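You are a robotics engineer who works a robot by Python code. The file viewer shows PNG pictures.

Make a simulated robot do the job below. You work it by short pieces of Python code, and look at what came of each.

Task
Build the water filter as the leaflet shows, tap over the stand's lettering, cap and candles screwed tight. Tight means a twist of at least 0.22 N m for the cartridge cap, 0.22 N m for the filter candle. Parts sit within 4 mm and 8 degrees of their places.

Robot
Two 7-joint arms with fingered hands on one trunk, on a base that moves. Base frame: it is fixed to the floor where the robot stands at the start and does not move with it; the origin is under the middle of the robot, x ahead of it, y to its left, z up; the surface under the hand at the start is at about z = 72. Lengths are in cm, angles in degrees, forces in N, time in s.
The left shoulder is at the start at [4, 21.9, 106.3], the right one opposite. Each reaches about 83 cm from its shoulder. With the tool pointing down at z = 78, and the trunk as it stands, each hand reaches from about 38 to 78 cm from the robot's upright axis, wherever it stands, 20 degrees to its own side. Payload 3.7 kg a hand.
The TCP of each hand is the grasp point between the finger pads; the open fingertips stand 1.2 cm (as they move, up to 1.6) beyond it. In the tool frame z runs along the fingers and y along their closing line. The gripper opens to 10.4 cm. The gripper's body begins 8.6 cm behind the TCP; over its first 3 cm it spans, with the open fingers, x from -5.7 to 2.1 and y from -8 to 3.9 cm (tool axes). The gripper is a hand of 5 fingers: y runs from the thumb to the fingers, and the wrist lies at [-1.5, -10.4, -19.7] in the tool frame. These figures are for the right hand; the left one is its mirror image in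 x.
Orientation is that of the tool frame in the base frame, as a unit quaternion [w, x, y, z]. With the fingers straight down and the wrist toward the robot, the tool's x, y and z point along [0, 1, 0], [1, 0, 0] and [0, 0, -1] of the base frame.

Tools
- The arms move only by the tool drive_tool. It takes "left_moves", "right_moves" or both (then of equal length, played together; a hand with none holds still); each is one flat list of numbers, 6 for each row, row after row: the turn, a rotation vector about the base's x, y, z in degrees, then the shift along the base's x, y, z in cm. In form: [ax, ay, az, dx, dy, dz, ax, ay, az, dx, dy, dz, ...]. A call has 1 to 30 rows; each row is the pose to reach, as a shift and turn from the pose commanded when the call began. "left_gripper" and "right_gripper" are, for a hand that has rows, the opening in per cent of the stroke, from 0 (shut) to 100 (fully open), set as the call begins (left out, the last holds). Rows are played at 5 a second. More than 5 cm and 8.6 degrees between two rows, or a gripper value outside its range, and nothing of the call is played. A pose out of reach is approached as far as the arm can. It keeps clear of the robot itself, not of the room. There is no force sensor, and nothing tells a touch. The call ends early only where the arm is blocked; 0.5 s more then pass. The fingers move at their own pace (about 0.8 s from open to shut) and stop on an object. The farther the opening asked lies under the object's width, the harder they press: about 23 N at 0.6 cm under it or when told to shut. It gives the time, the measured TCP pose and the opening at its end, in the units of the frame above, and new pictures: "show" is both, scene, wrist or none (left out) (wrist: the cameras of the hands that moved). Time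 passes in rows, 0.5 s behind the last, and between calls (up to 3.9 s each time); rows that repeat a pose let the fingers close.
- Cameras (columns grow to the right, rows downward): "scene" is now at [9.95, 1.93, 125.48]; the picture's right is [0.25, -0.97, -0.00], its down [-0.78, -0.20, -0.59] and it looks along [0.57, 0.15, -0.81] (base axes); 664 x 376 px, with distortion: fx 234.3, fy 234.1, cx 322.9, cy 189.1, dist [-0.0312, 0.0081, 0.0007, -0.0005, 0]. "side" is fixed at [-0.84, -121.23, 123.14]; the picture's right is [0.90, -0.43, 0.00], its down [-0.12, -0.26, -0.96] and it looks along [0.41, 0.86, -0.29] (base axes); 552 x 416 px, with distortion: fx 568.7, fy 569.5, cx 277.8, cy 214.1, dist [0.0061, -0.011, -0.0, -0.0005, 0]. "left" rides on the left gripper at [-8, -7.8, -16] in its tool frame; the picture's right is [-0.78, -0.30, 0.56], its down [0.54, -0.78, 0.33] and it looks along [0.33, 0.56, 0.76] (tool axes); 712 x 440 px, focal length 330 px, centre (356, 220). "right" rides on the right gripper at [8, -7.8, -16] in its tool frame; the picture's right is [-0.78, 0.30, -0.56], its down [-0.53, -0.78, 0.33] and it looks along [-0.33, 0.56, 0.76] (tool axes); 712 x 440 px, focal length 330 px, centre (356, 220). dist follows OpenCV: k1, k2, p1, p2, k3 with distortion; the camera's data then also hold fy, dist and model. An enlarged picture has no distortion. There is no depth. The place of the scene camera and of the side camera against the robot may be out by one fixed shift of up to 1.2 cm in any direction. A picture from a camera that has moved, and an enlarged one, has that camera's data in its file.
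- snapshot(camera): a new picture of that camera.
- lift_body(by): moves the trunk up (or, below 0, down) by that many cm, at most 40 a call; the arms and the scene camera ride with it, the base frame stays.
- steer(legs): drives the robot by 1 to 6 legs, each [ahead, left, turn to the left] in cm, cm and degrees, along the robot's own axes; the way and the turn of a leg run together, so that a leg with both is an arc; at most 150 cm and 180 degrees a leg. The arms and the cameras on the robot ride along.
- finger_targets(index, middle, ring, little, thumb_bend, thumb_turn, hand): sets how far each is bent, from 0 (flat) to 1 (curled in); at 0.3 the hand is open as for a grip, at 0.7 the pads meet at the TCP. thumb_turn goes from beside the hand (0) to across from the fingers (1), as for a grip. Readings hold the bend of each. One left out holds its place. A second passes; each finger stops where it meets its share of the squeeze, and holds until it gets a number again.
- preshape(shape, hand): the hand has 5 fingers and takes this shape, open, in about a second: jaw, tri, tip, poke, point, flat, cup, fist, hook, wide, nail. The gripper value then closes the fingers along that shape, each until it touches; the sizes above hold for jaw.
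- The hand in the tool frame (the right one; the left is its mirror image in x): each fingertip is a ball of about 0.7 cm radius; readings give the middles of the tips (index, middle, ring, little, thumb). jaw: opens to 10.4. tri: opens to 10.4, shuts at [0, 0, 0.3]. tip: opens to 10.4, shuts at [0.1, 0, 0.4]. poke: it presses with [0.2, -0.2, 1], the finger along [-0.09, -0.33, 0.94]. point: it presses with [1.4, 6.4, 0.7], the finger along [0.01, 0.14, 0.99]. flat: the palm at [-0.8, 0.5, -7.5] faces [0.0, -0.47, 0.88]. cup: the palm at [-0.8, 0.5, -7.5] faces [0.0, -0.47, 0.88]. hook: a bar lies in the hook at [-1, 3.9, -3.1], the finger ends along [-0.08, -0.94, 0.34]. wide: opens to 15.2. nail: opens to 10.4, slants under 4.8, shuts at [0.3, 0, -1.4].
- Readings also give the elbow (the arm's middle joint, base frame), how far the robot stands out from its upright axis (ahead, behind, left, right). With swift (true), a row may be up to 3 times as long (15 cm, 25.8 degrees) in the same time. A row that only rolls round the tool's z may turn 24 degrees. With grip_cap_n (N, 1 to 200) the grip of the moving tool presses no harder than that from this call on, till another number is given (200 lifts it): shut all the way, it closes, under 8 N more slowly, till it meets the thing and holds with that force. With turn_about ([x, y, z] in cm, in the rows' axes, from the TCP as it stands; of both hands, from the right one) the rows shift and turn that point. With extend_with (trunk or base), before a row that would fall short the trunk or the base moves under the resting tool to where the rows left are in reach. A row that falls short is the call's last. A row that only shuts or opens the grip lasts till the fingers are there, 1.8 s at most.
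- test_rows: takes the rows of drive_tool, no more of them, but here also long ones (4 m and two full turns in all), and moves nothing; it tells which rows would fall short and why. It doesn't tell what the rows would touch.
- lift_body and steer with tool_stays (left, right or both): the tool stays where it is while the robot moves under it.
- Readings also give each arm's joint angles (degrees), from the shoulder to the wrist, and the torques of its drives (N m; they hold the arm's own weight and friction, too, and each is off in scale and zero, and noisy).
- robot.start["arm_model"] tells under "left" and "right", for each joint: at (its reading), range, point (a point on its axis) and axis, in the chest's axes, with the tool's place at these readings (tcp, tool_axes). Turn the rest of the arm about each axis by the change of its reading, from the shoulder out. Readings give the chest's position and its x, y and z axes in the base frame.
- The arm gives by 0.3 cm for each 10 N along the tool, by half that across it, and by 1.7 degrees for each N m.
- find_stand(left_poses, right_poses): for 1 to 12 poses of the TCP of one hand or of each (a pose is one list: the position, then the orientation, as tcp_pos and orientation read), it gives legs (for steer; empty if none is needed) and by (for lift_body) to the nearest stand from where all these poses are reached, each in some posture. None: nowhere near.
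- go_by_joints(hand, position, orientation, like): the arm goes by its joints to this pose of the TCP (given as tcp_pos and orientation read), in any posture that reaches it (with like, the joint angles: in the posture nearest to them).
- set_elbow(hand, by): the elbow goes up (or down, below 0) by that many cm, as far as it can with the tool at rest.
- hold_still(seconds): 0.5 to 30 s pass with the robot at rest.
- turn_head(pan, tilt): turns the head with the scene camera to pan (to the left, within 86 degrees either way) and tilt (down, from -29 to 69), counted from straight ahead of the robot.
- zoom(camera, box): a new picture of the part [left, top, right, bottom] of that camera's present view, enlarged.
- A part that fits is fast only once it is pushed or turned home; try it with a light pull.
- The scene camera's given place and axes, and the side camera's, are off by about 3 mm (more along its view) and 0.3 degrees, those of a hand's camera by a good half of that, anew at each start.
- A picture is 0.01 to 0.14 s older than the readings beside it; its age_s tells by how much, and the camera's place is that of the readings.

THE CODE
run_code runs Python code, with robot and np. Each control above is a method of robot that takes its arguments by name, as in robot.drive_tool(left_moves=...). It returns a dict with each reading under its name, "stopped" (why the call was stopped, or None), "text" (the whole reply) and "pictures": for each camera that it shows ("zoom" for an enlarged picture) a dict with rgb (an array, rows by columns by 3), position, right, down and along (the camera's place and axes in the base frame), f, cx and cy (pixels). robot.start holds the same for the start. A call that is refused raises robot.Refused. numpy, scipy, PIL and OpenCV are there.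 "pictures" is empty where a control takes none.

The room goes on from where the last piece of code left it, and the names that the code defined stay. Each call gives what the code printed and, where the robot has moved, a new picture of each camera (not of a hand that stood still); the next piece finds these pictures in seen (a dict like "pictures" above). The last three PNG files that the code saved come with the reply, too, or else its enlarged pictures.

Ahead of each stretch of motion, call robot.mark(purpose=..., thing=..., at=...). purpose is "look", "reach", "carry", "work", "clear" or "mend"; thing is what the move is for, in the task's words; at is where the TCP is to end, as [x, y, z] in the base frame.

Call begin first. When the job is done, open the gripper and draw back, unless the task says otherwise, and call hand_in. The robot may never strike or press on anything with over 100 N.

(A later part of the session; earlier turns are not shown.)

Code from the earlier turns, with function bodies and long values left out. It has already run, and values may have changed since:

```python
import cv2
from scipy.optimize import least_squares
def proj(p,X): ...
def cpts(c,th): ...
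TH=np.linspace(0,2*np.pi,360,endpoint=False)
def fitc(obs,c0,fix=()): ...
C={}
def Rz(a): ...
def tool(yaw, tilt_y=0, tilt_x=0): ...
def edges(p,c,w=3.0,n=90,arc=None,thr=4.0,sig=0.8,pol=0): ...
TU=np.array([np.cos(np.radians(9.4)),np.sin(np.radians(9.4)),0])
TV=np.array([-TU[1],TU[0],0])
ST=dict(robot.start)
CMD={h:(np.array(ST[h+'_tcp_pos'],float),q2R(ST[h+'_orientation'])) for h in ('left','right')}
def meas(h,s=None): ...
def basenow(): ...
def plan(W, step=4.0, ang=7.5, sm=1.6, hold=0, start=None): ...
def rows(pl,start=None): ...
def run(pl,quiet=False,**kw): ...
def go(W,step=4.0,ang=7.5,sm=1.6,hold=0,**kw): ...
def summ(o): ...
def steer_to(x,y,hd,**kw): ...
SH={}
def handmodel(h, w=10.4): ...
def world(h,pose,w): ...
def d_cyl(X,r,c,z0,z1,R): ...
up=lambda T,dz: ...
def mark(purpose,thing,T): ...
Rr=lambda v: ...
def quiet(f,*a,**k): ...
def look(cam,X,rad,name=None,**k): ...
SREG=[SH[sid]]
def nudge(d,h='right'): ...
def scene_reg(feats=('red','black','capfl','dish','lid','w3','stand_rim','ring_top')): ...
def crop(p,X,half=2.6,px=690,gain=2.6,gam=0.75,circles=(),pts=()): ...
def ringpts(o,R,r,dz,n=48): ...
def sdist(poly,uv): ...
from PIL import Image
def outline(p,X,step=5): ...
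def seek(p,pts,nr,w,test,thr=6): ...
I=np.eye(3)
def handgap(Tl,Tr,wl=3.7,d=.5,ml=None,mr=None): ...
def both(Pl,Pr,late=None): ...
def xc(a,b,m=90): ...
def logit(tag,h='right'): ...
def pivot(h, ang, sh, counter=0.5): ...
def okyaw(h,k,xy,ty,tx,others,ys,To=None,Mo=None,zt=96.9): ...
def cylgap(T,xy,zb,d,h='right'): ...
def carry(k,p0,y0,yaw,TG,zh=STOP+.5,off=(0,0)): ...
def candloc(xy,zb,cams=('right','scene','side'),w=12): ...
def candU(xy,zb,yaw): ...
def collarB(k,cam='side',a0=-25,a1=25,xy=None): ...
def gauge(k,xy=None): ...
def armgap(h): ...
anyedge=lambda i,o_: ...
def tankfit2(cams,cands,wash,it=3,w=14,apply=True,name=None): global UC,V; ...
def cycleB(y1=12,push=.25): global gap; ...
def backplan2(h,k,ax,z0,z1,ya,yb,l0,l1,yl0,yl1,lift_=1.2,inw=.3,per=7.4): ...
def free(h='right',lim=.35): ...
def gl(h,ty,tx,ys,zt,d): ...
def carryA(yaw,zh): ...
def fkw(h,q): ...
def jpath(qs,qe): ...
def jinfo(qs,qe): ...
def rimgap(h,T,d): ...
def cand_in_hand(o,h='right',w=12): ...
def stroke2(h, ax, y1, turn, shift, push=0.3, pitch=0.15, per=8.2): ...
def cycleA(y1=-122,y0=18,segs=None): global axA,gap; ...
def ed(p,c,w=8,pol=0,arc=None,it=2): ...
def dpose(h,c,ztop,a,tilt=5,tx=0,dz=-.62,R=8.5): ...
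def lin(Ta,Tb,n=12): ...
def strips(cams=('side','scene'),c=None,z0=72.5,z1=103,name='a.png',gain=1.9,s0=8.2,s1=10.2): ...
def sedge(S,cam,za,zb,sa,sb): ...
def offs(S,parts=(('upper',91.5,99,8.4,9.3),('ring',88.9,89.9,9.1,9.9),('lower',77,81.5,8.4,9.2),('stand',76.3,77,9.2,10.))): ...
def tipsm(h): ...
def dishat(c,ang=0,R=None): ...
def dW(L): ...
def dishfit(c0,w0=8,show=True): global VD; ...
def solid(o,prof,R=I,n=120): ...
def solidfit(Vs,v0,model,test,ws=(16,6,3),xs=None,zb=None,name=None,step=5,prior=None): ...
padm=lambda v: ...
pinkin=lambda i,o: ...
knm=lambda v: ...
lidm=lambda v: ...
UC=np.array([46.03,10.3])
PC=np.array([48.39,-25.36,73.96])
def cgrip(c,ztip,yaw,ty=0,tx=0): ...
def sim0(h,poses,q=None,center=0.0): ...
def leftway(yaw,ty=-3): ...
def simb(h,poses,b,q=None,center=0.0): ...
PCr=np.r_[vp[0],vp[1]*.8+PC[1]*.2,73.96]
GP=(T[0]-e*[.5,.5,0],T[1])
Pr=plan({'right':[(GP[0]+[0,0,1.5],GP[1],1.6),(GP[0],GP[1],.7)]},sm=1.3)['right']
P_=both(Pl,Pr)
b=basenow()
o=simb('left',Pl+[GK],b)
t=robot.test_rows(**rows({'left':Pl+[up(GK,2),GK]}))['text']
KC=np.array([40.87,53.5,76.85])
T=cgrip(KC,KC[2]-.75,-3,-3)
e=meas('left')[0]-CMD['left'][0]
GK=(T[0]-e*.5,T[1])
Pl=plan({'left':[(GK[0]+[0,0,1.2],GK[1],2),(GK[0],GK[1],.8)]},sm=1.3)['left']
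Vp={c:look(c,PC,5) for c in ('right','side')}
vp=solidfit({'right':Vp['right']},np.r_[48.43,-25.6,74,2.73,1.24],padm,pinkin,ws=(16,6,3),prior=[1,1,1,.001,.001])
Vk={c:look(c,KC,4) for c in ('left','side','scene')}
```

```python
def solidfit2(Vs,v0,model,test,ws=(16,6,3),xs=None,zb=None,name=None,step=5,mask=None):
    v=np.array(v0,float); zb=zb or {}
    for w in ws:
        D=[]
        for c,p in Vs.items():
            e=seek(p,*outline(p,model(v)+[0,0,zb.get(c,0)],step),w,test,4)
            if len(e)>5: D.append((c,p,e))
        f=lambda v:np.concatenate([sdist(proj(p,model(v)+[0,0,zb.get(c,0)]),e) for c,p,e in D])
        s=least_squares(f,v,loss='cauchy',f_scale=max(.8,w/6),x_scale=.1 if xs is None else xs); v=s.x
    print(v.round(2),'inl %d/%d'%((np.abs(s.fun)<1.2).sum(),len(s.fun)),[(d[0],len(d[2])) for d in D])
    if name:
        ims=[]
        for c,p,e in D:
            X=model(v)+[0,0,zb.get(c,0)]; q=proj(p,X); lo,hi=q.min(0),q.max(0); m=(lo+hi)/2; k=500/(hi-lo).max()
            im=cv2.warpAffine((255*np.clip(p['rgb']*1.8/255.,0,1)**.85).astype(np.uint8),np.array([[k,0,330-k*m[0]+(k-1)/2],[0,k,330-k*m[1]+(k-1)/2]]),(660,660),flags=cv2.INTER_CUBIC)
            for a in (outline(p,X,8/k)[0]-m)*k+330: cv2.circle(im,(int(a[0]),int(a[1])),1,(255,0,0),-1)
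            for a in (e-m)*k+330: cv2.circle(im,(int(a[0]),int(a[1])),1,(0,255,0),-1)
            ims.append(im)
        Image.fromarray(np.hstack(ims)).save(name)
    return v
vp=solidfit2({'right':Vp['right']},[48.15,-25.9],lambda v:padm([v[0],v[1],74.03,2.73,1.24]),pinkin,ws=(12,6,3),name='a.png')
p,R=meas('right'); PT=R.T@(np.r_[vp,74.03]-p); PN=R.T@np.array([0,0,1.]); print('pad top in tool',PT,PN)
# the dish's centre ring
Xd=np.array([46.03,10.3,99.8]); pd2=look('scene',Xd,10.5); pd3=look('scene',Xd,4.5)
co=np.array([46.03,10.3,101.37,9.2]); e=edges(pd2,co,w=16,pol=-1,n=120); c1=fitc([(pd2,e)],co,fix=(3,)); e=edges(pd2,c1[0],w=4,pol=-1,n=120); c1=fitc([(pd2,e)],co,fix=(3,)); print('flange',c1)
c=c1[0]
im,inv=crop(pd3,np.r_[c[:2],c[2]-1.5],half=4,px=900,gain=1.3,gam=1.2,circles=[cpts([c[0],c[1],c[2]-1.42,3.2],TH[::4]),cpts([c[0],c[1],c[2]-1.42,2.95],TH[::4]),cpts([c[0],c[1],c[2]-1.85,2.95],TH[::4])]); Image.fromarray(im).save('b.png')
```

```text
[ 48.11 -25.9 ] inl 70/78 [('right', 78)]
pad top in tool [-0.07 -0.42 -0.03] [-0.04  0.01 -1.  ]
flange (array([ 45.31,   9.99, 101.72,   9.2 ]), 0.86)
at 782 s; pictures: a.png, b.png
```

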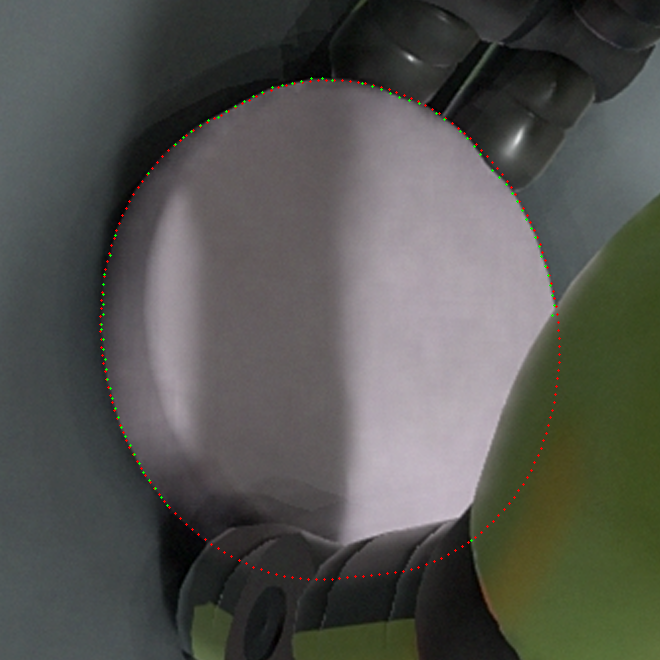

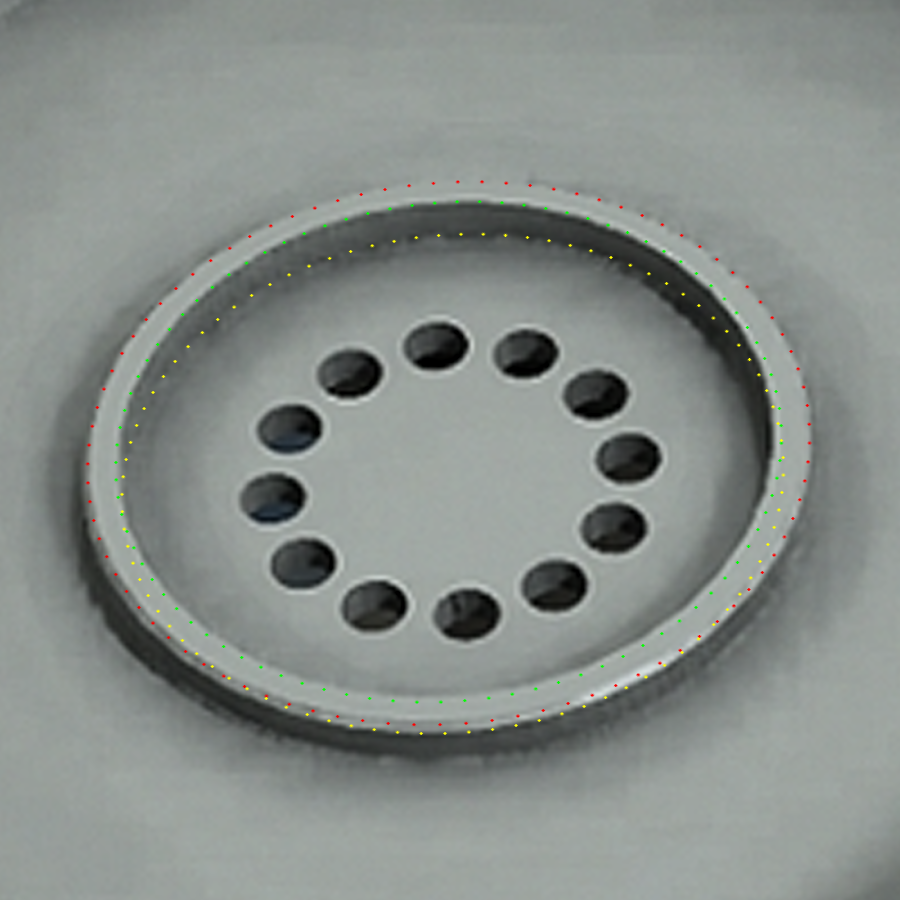

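```python
C['dish']=np.array([46.03,10.3,101.35,9.2])
Rg=CMD['right'][1]; Y0=48
def padat(c,yaw):
    R=Rz(yaw-Y0)@Rg; return (np.array(c,float)-R@PT,R)
PH=np.array([46.03,10.3,102.3]); PY=62
T0=CMD['right']
W={'right':[(T0[0]+[0,0,2],T0[1],1.2),padat([48,-22,92],51),padat([47,-12,105.5],55),padat(PH+[0,-2,3],PY-1),padat(PH,PY)+(1.5,)]}
Pr=plan(W,sm=1.5)['right']; print(len(Pr),[round(float(d_cyl(*world('right',T,5.4),UC,60,101.4,9.45)),1) for T in Pr])
o=simb('right',Pr,basenow()); print(summ(o),[x[0].round().astype(int).tolist() for x in o[::4]])
P_=both([nudge([0,-.15,0],'left')],Pr)
t=robot.test_rows(**rows(P_))['text']; assert 'every row is in reach' in t,t
mark('carry','pad',up(Pr[-1],-1.5))
run(P_,left_gripper=0)
for h in CMD: print(np.array(ST[h+'_fingertips'])[[0,1,4]].tolist())
SREG[0]=np.zeros(6); SH['tmp']=SREG[0]
scene_reg(('dish','stand_rim','ring_top')); scene_reg(('dish','stand_rim','ring_top'))
X=PH-[0,0,1.2]; V={c:look(c,X,10.5) for c in ('side','scene','right')}; V['left']=look('left',KC,5)
ims=[crop(V[c],X if c!='left' else KC,half=10.5 if c!='left' else 5,px=690,gain=1.6,gam=.9,circles=[cpts(C['dish'],TH[::5]),cpts([46.03,10.3,99.9,3.2],TH[::8]),cpts(np.r_[PH,2.7],TH[::8])])[0] for c in V]
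Image.fromarray(np.vstack([np.hstack(ims[:2]),np.hstack(ims[2:])])).save('a.png')
```

```text
19 [22.0, 22.0, 21.4, 20.5, 19.5, 18.4, 16.8, 14.4, 12.1, 10.4, 8.3, 5.1, 2.9, 2.8, 2.8, 2.4, 1.3, 0.2, -0.3]
err 0.00 margin 24 elbow 86..113 v -56..-33 z>109 [[51, 48, -90, 87, 61, -24, -1], [61, 53, -86, 104, 63, -39, 6], [76, 46, -80, 113, 71, -58, 15], [84, 24, -80, 105, 70, -66, 25], [84, 3, -83, 88, 67, -64, 25]]
t 786.9 stopped None base [  1.75  -6.88  -0.2  123.38]
  left tcp [40.93 53.5  76.43] err [0.04 0.19 0.  ] rot err [ 0.25  0.23 -0.25] w 2.36 q [39, 76, -85, 57, 161, -24, -74] elb [12, 45, 116]
  right tcp [ 46.33  10.85 102.44] err [0.16 0.15 0.17] rot err [ 0.23 -0.66 -0.48] w 4.28 q [83, 1, -84, 87, 65, -62, 26] elb [37, -28, 120]
[[-0.93, 1.53, 0.4], [1.0, 1.79, 0.45], [-0.13, -2.28, 0.26]]
[[0.89, 2.56, 0.41], [-0.91, 2.5, 0.42], [0.01, -3.53, 0.37]]
shot s213 [-0.05 -0.07  0.21  0.01  0.05 -0.06] rms 0.47
shot s214 [ 0.1  -0.62 -0.12 -0.67 -0.12  0.28] rms 1.02
at 787 s; pictures: scene, right, left, side, a.png
```

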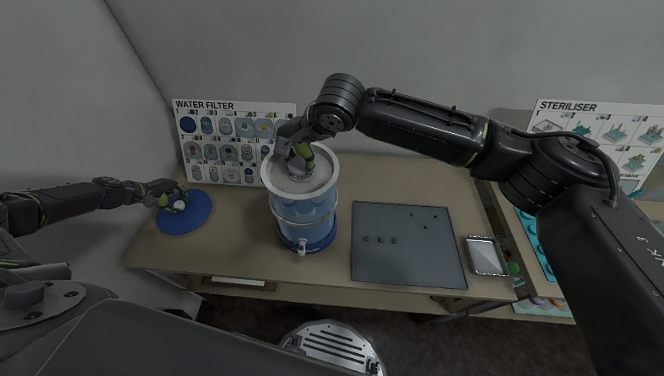

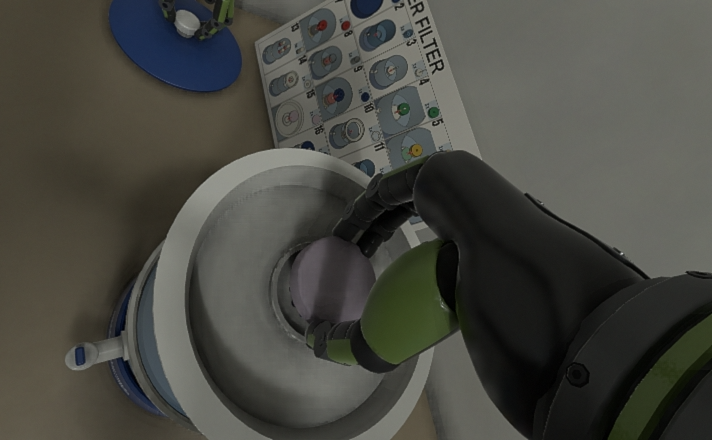

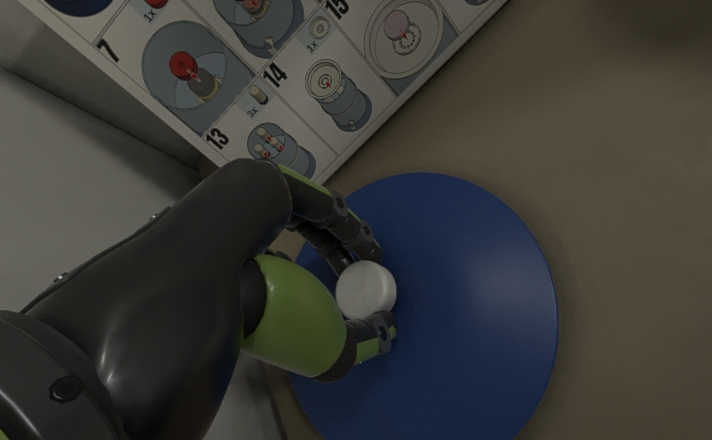

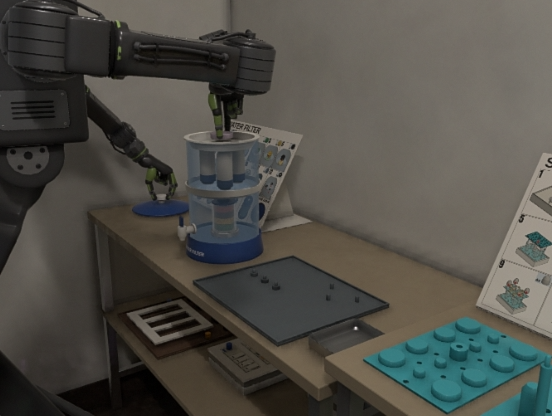

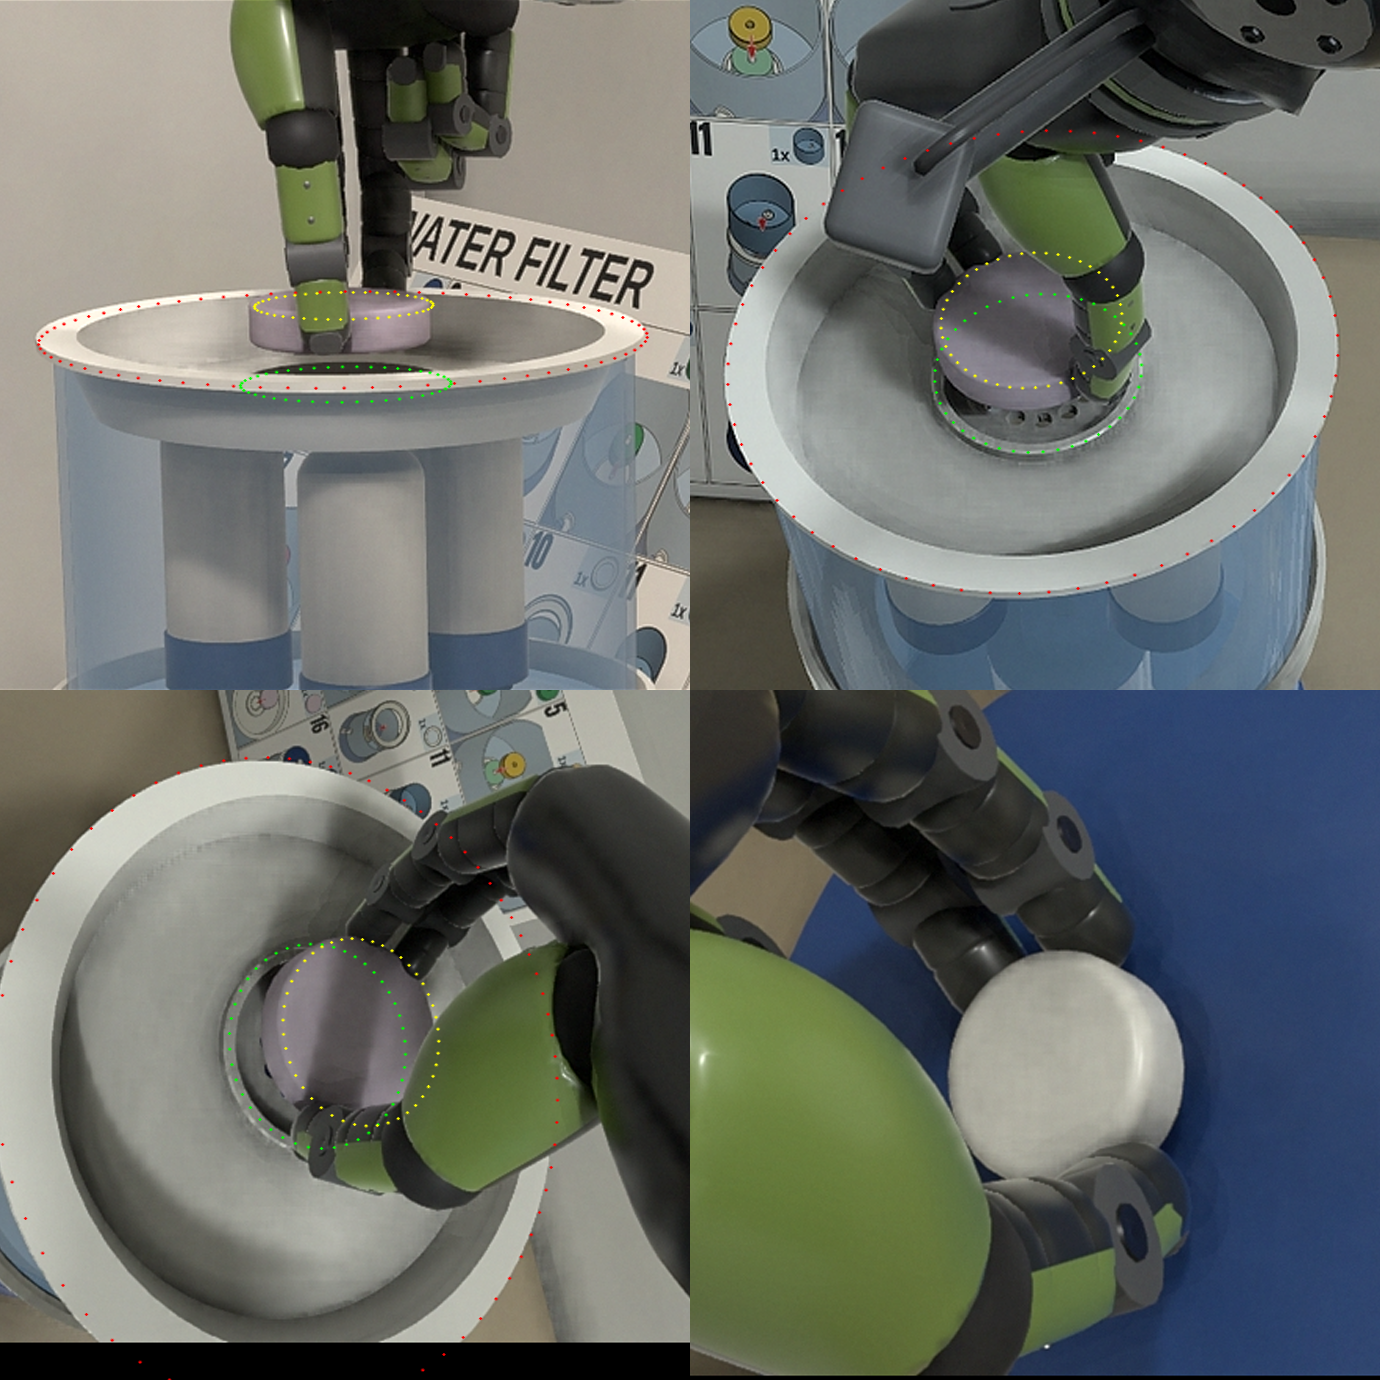

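```python
DN=np.array([46.03,10.3,101.35])
dishm=lambda v:solid(v[:3],[(9.2,0),(9.2,-.27)],n=180)
whitei=lambda i,o:(i.sum(1)>o.sum(1)+6)&(i.min(1)>60)
def padrel(v0,cams=('side','scene','right')):
    Vs={}
    for c in cams:
        p=look(c,DN,10.5)
        if c=='side':
            a=p['right']; f=lambda v:dishm(DN+v[0]*a+[0,0,v[1]]); v=quiet(solidfit2,{c:p},[0,.15],f,whitei,ws=(8,4,3)); d=v[0]*a+[0,0,v[1]]
        else: d=quiet(solidfit2,{c:p},DN,dishm,whitei,ws=(14,6,3))-DN
        q=dict(look(c,v0[:3],4.5)); q['position']=q['position']-d; Vs[c]=q; print(' ',c,'dish seen at',d.round(2))
    m=lambda v:solid(v[:3],[(2.58,0),(2.69,-.04),(2.73,-.15),(2.73,-1.14),(2.63,-1.24)],Rr([v[3],v[4],0]))
    v=solidfit2(Vs,np.r_[v0[:3],0,0],m,pinkin,ws=(20,8,3),xs=[.1,.1,.1,1,1],name='a.png'); print('pad off the ring',(v[:2]-DN[:2]).round(2),'bottom over floor %.2f'%(v[2]-1.24-(DN[2]-1.87)),'tilt',v[3:].round(1)); return v
vpr=padrel(PH+[0,.15,0])
```

```text
side dish seen at [-0.08  0.04  0.15]
  scene dish seen at [-0.07  0.01  0.09]
  right dish seen at [-0.09 -0.11 -0.08]
[ 46.06  10.5  102.34  -1.04   0.42] inl 154/176 [('side', 49), ('scene', 44), ('right', 83)]
pad off the ring [0.03 0.2 ] bottom over floor 1.62 tilt [-1.   0.4]
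at 787 s; pictures: a.png
```

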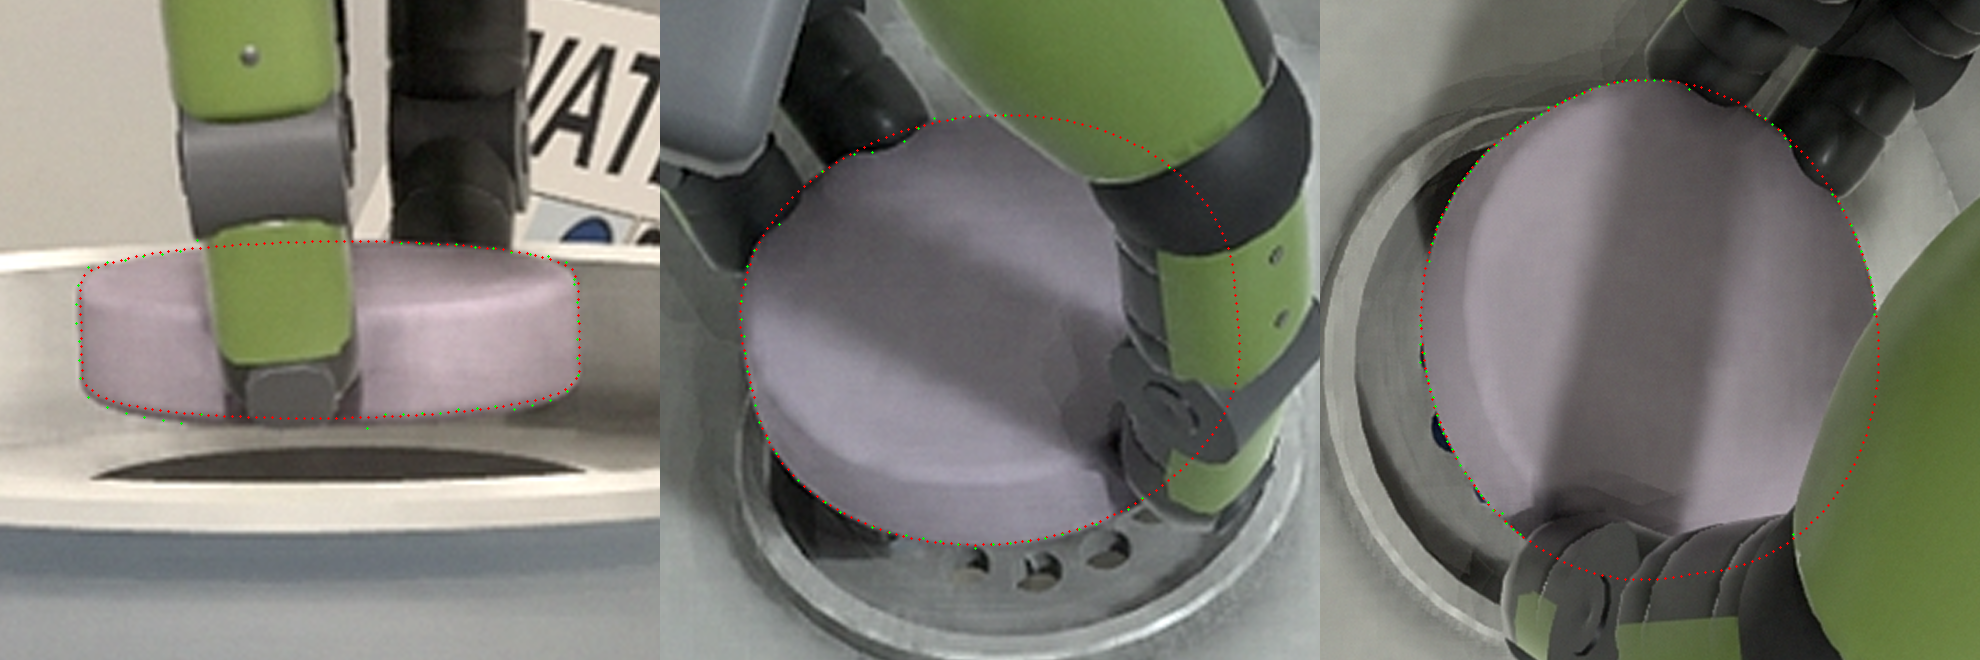

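```python
T=nudge([-.03,-.2,-1.02]); mark('carry','pad',up(T,-.35))
go({'right':[T+(.6,)]},sm=1.2)
vpr=padrel(np.r_[46.03,10.3,101.32])
```

```text
t 787.9 stopped None base [  1.75  -6.88  -0.2  123.36]
  right tcp [ 46.3   10.61 101.11] err [ 0.16  0.11 -0.14] rot err [ 0.14 -0.52 -0.37] w 4.28 q [82, 2, -84, 87, 64, -61, 26] elb [37, -29, 119]
  side dish seen at [-0.08  0.04  0.15]
  scene dish seen at [-0.09  0.01  0.12]
  right dish seen at [-0.13 -0.08  0.13]
[ 46.06  10.27 101.13  -0.46   0.36] inl 113/132 [('side', 47), ('scene', 27), ('right', 58)]
pad off the ring [ 0.03 -0.03] bottom over floor 0.41 tilt [-0.5  0.4]
at 788 s; pictures: scene, right, side, a.png
```

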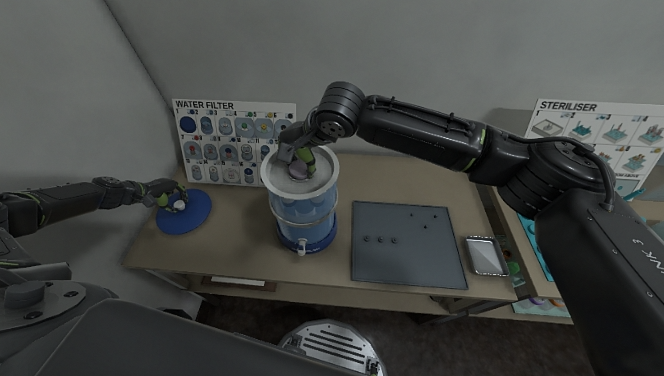

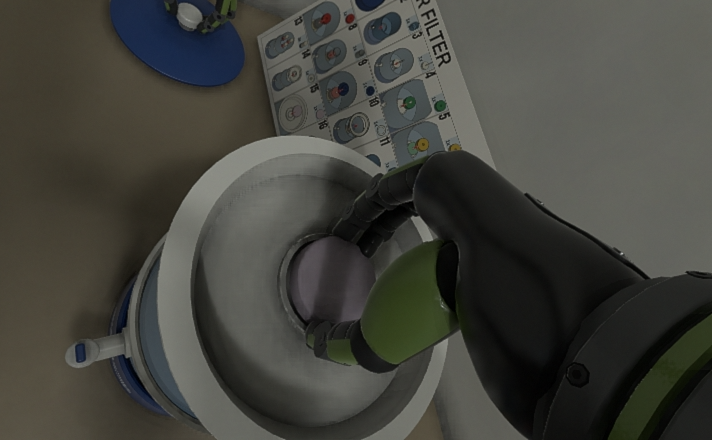

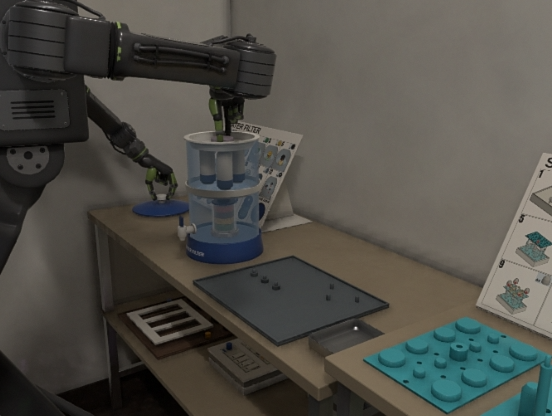

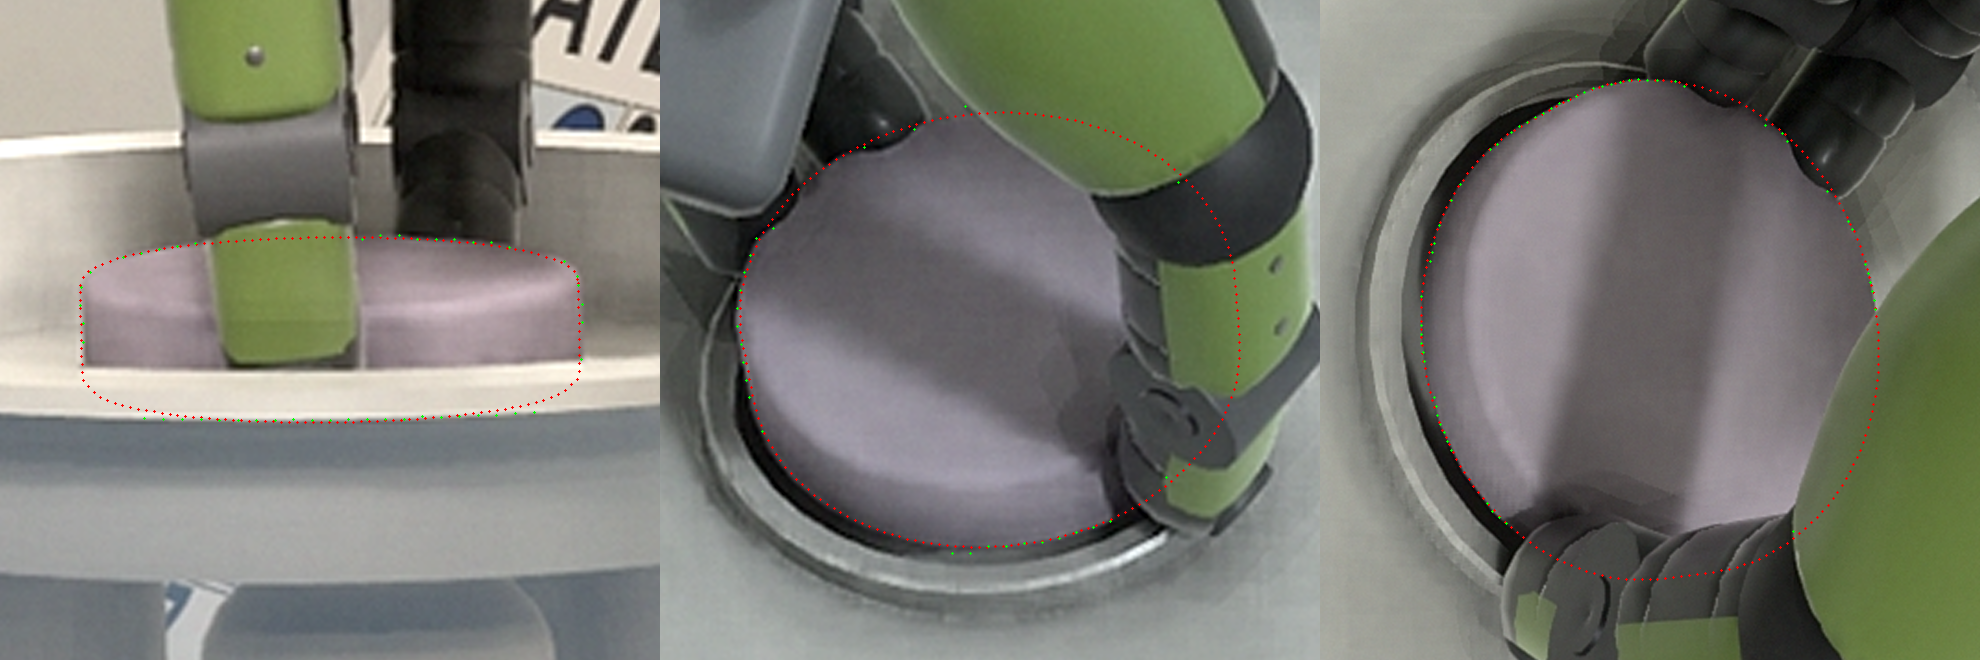

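```python
T=nudge([0,0,-.24]); mark('carry','pad',T)
run({'right':[T]})
mark('clear','pad',up(T,.6))
run({'right':[T,T,up(T,.6)]},right_gripper=66)
vpr=padrel(np.r_[46.03,10.3,100.75])
```

```text
t 788.3 stopped None base [  1.74  -6.9   -0.21 123.36]
  right tcp [ 46.31  10.59 101.2 ] err [0.17 0.09 0.19] rot err [ 0.25 -0.55 -0.37] w 4.26 q [81, 2, -84, 88, 63, -61, 26] elb [37, -28, 119]
t 790.0 stopped None base [  1.75  -6.88  -0.2  123.36]
  right tcp [ 46.07  10.63 101.59] err [-0.07  0.13 -0.02] rot err [ 0.14 -0.52 -0.26] w 7.07 q [82, 2, -84, 88, 64, -62, 26] elb [37, -28, 119]
  side dish seen at [-0.08  0.04  0.15]
  scene dish seen at [-0.09  0.02  0.1 ]
  right dish seen at [ 0.04 -0.11  0.16]
[ 45.93  10.22 100.94  -4.95   1.87] inl 129/170 [('side', 48), ('scene', 45), ('right', 77)]
pad off the ring [-0.1  -0.08] bottom over floor 0.22 tilt [-4.9  1.9]
at 790 s; pictures: scene, right, side, a.png
```

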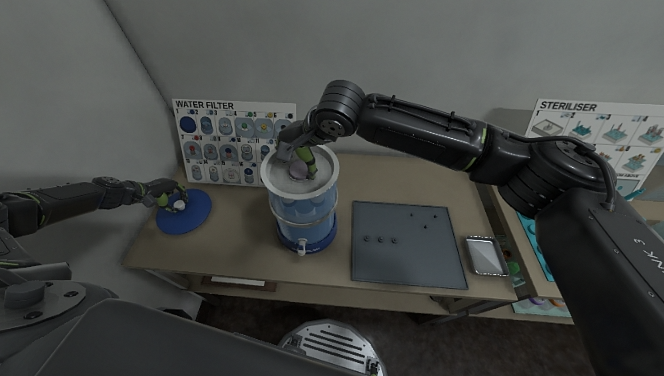

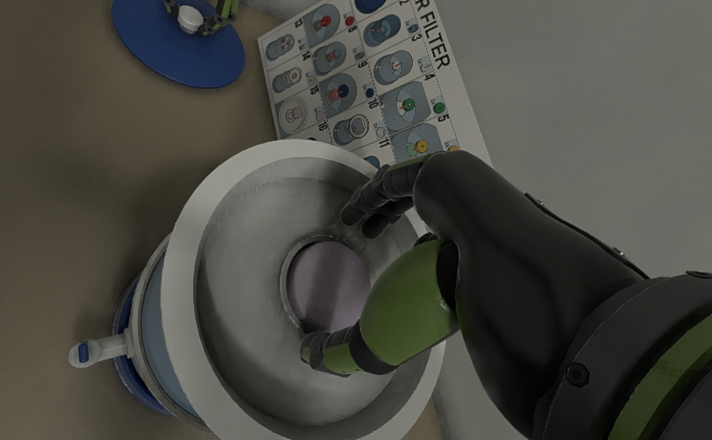

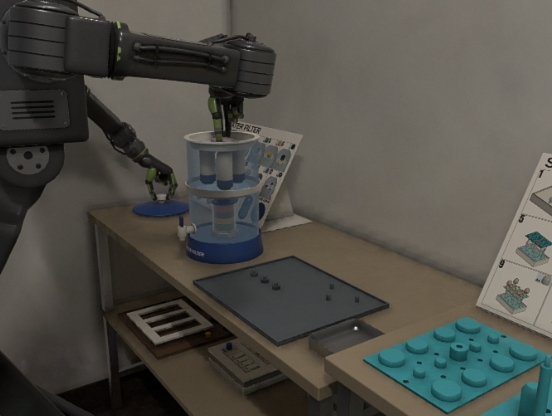

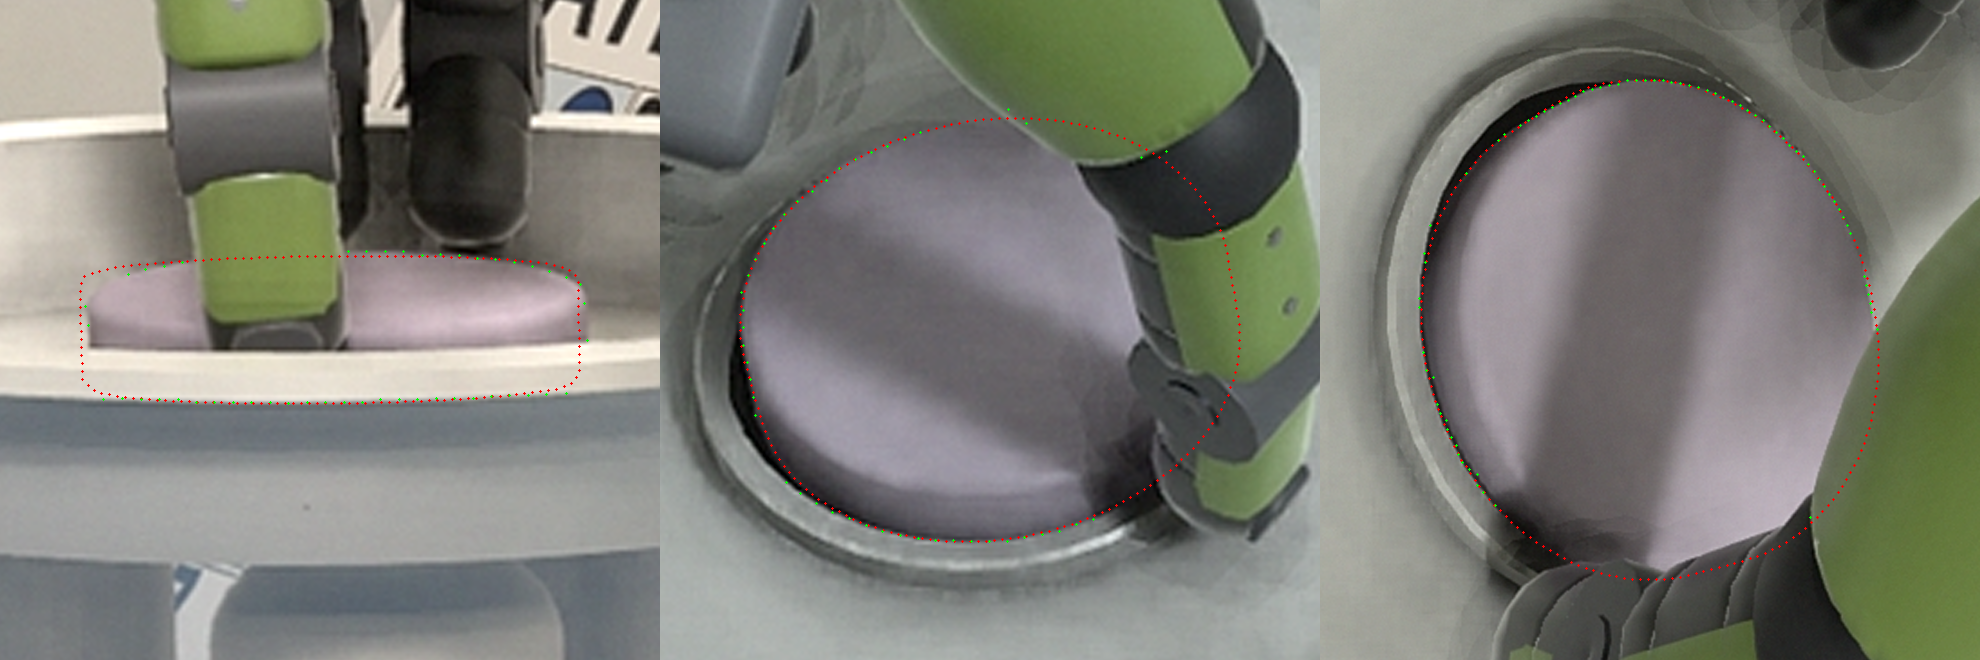

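```python
pinkin0=pinkin
pinkin=lambda i,o:((i[:,0]-i[:,1])-(o[:,0]-o[:,1])>2)&((i[:,2]-i[:,1])>-2.5)&((i[:,2]-i[:,1])-(o[:,2]-o[:,1])>2.5)
vpr=padrel(np.r_[46.0,10.25,100.75])
```

```text
side dish seen at [-0.08  0.04  0.15]
  scene dish seen at [-0.09  0.02  0.1 ]
  right dish seen at [ 0.04 -0.11  0.16]
[ 46.14  10.22 100.52   3.32   5.16] inl 70/98 [('side', 7), ('scene', 33), ('right', 58)]
pad off the ring [ 0.11 -0.08] bottom over floor -0.20 tilt [3.3 5.2]
at 790 s; pictures: a.png
```

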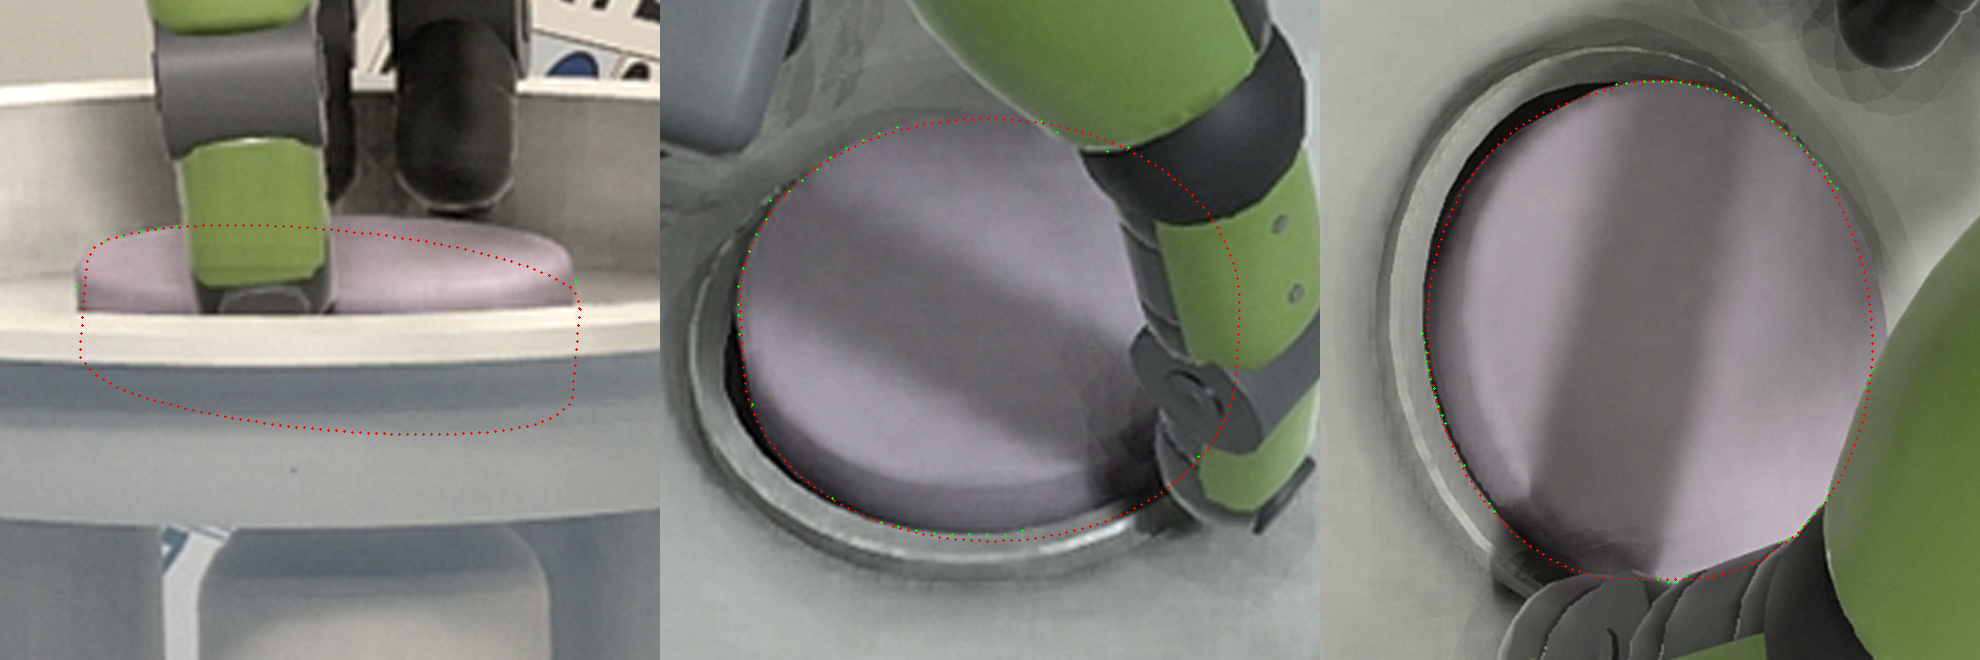

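```python
pinkin=pinkin0
bluein2=lambda i,o:(i[:,2]-i[:,0])-(o[:,2]-o[:,0])>12
pk=look('left',KC,4); plid=look('left',np.r_[KC[:2],73],10.5)
vk=solidfit2({'left':pk},[40.55,53.5,76.8],lambda v:knm([v[0],v[1],v[2],1.71,1.21]),lambda i,o:i.sum(1)>o.sum(1)+15,ws=(14,6,3))
vk=solidfit2({'left':pk},vk[:2],lambda v:knm([v[0],v[1],76.8,1.71,1.21]),lambda i,o:i.sum(1)>o.sum(1)+15,ws=(6,3),name='a.png')
vl=solidfit2({'left':plid},[40.55,53.5,72.6],lambda v:lidm(np.r_[v,9.28]),bluein2,ws=(12,6,3),name='b.png')
p,R=meas('left'); KT=R.T@(np.r_[vk,76.8]-p); KN=R.T@np.array([0,0,1.]); print('knob top in tool',KT,KN)
RgL=CMD['left'][1]; YL=-3
def lidat(c,yaw):
    R=Rz(yaw-YL)@RgL; return (np.array(c,float)-R@KT,R)
LH=np.array([46.0,10.3,107.1]); LY=-66
T0=CMD['left']
Wl=[(T0[0]+[0,0,2.5],T0[1],1.2),lidat([41,46,92],-15),lidat([43,33,108],-36),lidat(LH+[-.3,4,2],LY+6),lidat(LH,LY)+(1.6,)]
Pl=plan({'left':Wl},step=3.6,sm=1.5)['left']; b=basenow()
o=simb('left',Pl,b); print(len(Pl),summ(o),[x[0].round().astype(int).tolist() for x in o[::4]],o[-1][0].round())
print('lid gap',[round(float(d_cyl(ringpts(T[0]+T[1]@KT,I,9.3,-4.5),np.zeros(48),UC,60,101.4,9.45)),1) for T in Pl])
T0=CMD['right']; RP=(np.array([48,-19,105.]),tool(58))
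Pr=plan({'right':[(T0[0]+[0,0,4.5],T0[1],2),(np.array([47,-3,107.5]),tool(60)),RP]},sm=1.4)['right']
print(len(Pr),[round(float(d_cyl(*world('right',T,7),UC,60,101.4,9.45)),1) for T in Pr])
P_=both(Pl,Pr); print([round(handgap(a,c,wl=3,mr=handmodel('right',7)),1) for a,c in zip(P_['left'],P_['right'])])
print(robot.test_rows(**rows(P_))['text'][:100])
```

```text
[40.49 53.55 76.91] inl 96/99 [('left', 99)]
[40.55 53.59] inl 85/98 [('left', 98)]
[40.49 53.5  72.78] inl 127/144 [('left', 144)]
knob top in tool [ 0.06 -0.4  -0.38] [-0.05 -0.   -1.  ]
22 err 0.00 margin 2 elbow 58..110 v 36..45 z>116 [[39, 76, -84, 58, 161, -23, -74], [54, 88, -90, 79, 135, -25, -50], [64, 96, -79, 97, 112, -42, -30], [73, 90, -66, 106, 108, -62, -22], [77, 72, -65, 110, 103, -68, -16], [77, 58, -67, 109, 100, -68, -17]] [ 77.  58. -67. 109. 100. -68. -17.]
lid gap [24.7, 24.7, 24.3, 22.7, 21.0, 19.2, 17.4, 15.2, 13.0, 10.8, 8.6, 6.3, 4.2, 2.4, 2.5, 2.7, 2.9, 3.1, 2.8, 2.1, 1.4, 1.2]
12 [-0.3, 1.4, 3.1, 3.9, 4.3, 4.6, 4.8, 5.9, 8.4, 11.5, 14.6, 15.8]
[33.9, 34.0, 34.1, 35.1, 36.9, 38.8, 40.8, 42.7, 44.5, 45.5, 46.4, 45.3, 42.7, 39.3, 35.7, 32.0, 28.5, 25.0, 22.7, 21.1, 19.8, 19.3]
every row is in reach
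left fingertips at the last pose, as now bent (base frame): [[45.8, 8.3, 106.4
at 790 s; pictures: scene, side, a.png, b.png
```

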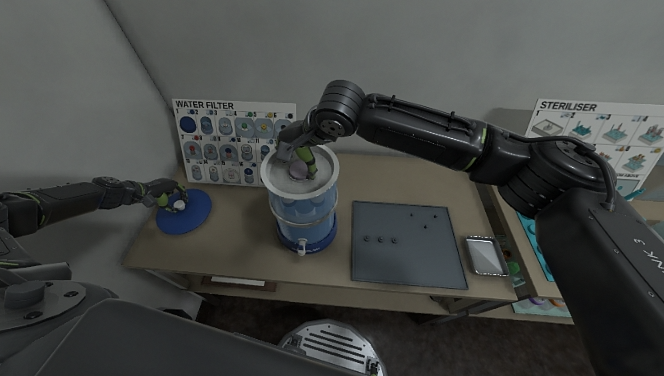

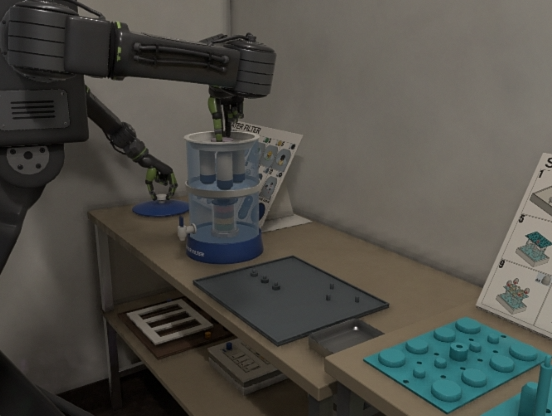

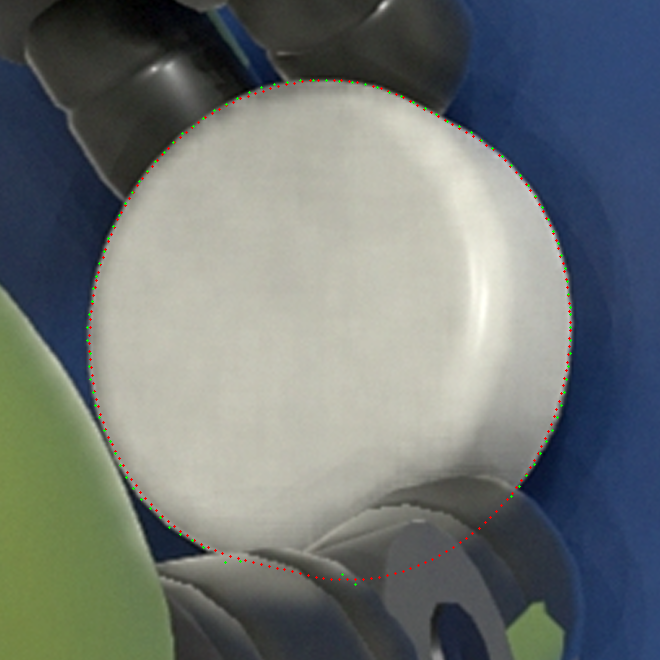

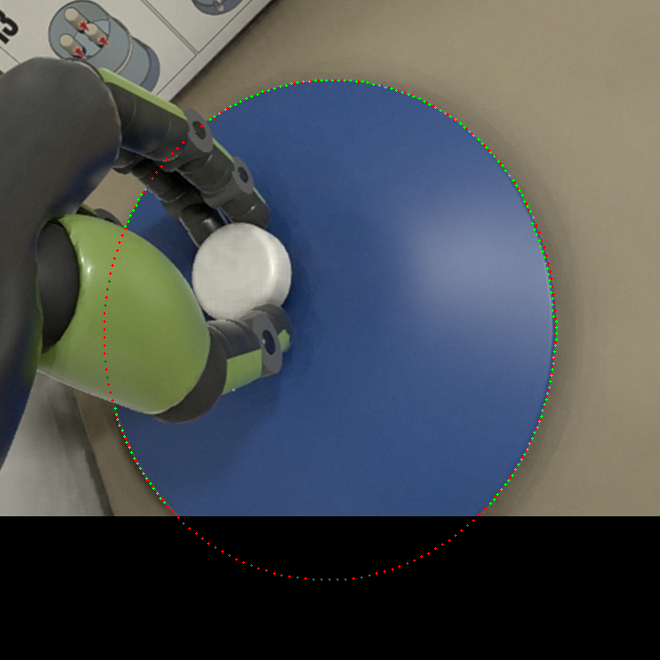

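```python
T0=CMD['left']; LM=np.array([42.3,38,101.5])
Pl=plan({'left':[(T0[0]+[0,0,2.5],T0[1],1.2),lidat([41,46,92],-15),lidat(LM,-28)]},step=3.6,sm=1.5)['left']
P_=both(Pl,Pr); t=robot.test_rows(**rows(P_))['text']; assert 'every row is in reach' in t,t
mark('carry','lid',lidat(LH-[0,0,1.6],LY))
run(P_,left_gripper=0,grip_cap_n=20); print(np.array(ST['left_fingertips'])[[0,1,4]].tolist())
vpr=padrel(np.r_[46.05,10.25,100.72],cams=('scene','right'))
Vl={c:look(c,LM-[0,0,3.5],10.5) for c in ('side','scene','left')}
Image.fromarray(np.hstack([crop(Vl[c],LM-[0,0,3.5],half=10.5,px=660,gain=2.2,gam=.8,circles=[cpts(np.r_[LM-[0,0,4.0],9.28],TH[::5])])[0] for c in Vl])).save('b.png')
Image.fromarray(np.hstack([crop(look(c,DN,10.5),DN,half=10,px=660,gain=1.6,gam=.9,circles=[cpts([46.03,10.3,100.72,2.65],TH[::8])])[0] for c in ('side','scene','right')])).save('c.png')
```

```text
t 793.4 stopped None base [  1.74  -7.1   -0.21 123.11]
  left tcp [ 42.5   38.1  100.94] err [-0.11  0.36 -0.18] rot err [ 0.09 -0.27 -0.15] w 2.1 q [53, 96, -60, 101, 112, -49, -29] elb [5, 47, 125]
  right tcp [ 48.02 -18.86 104.99] err [ 0.02  0.14 -0.01] rot err [ 0.13 -0.39 -0.16] w 7.07 q [79, 50, -73, 111, 85, -63, 1] elb [27, -52, 120]
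[[-0.78, 1.6, 0.37], [0.87, 1.83, 0.37], [-0.06, -2.19, 0.25]]
  scene dish seen at [-0.04  0.05 -0.  ]
  right dish seen at [-0.    0.14 -0.2 ]
[ 45.99  10.22 100.86  -3.9    1.89] inl 66/79 [('scene', 79)]
pad off the ring [-0.04 -0.08] bottom over floor 0.14 tilt [-3.9  1.9]
at 793 s; pictures: scene, right, left, side, a.png, b.png, c.png
```

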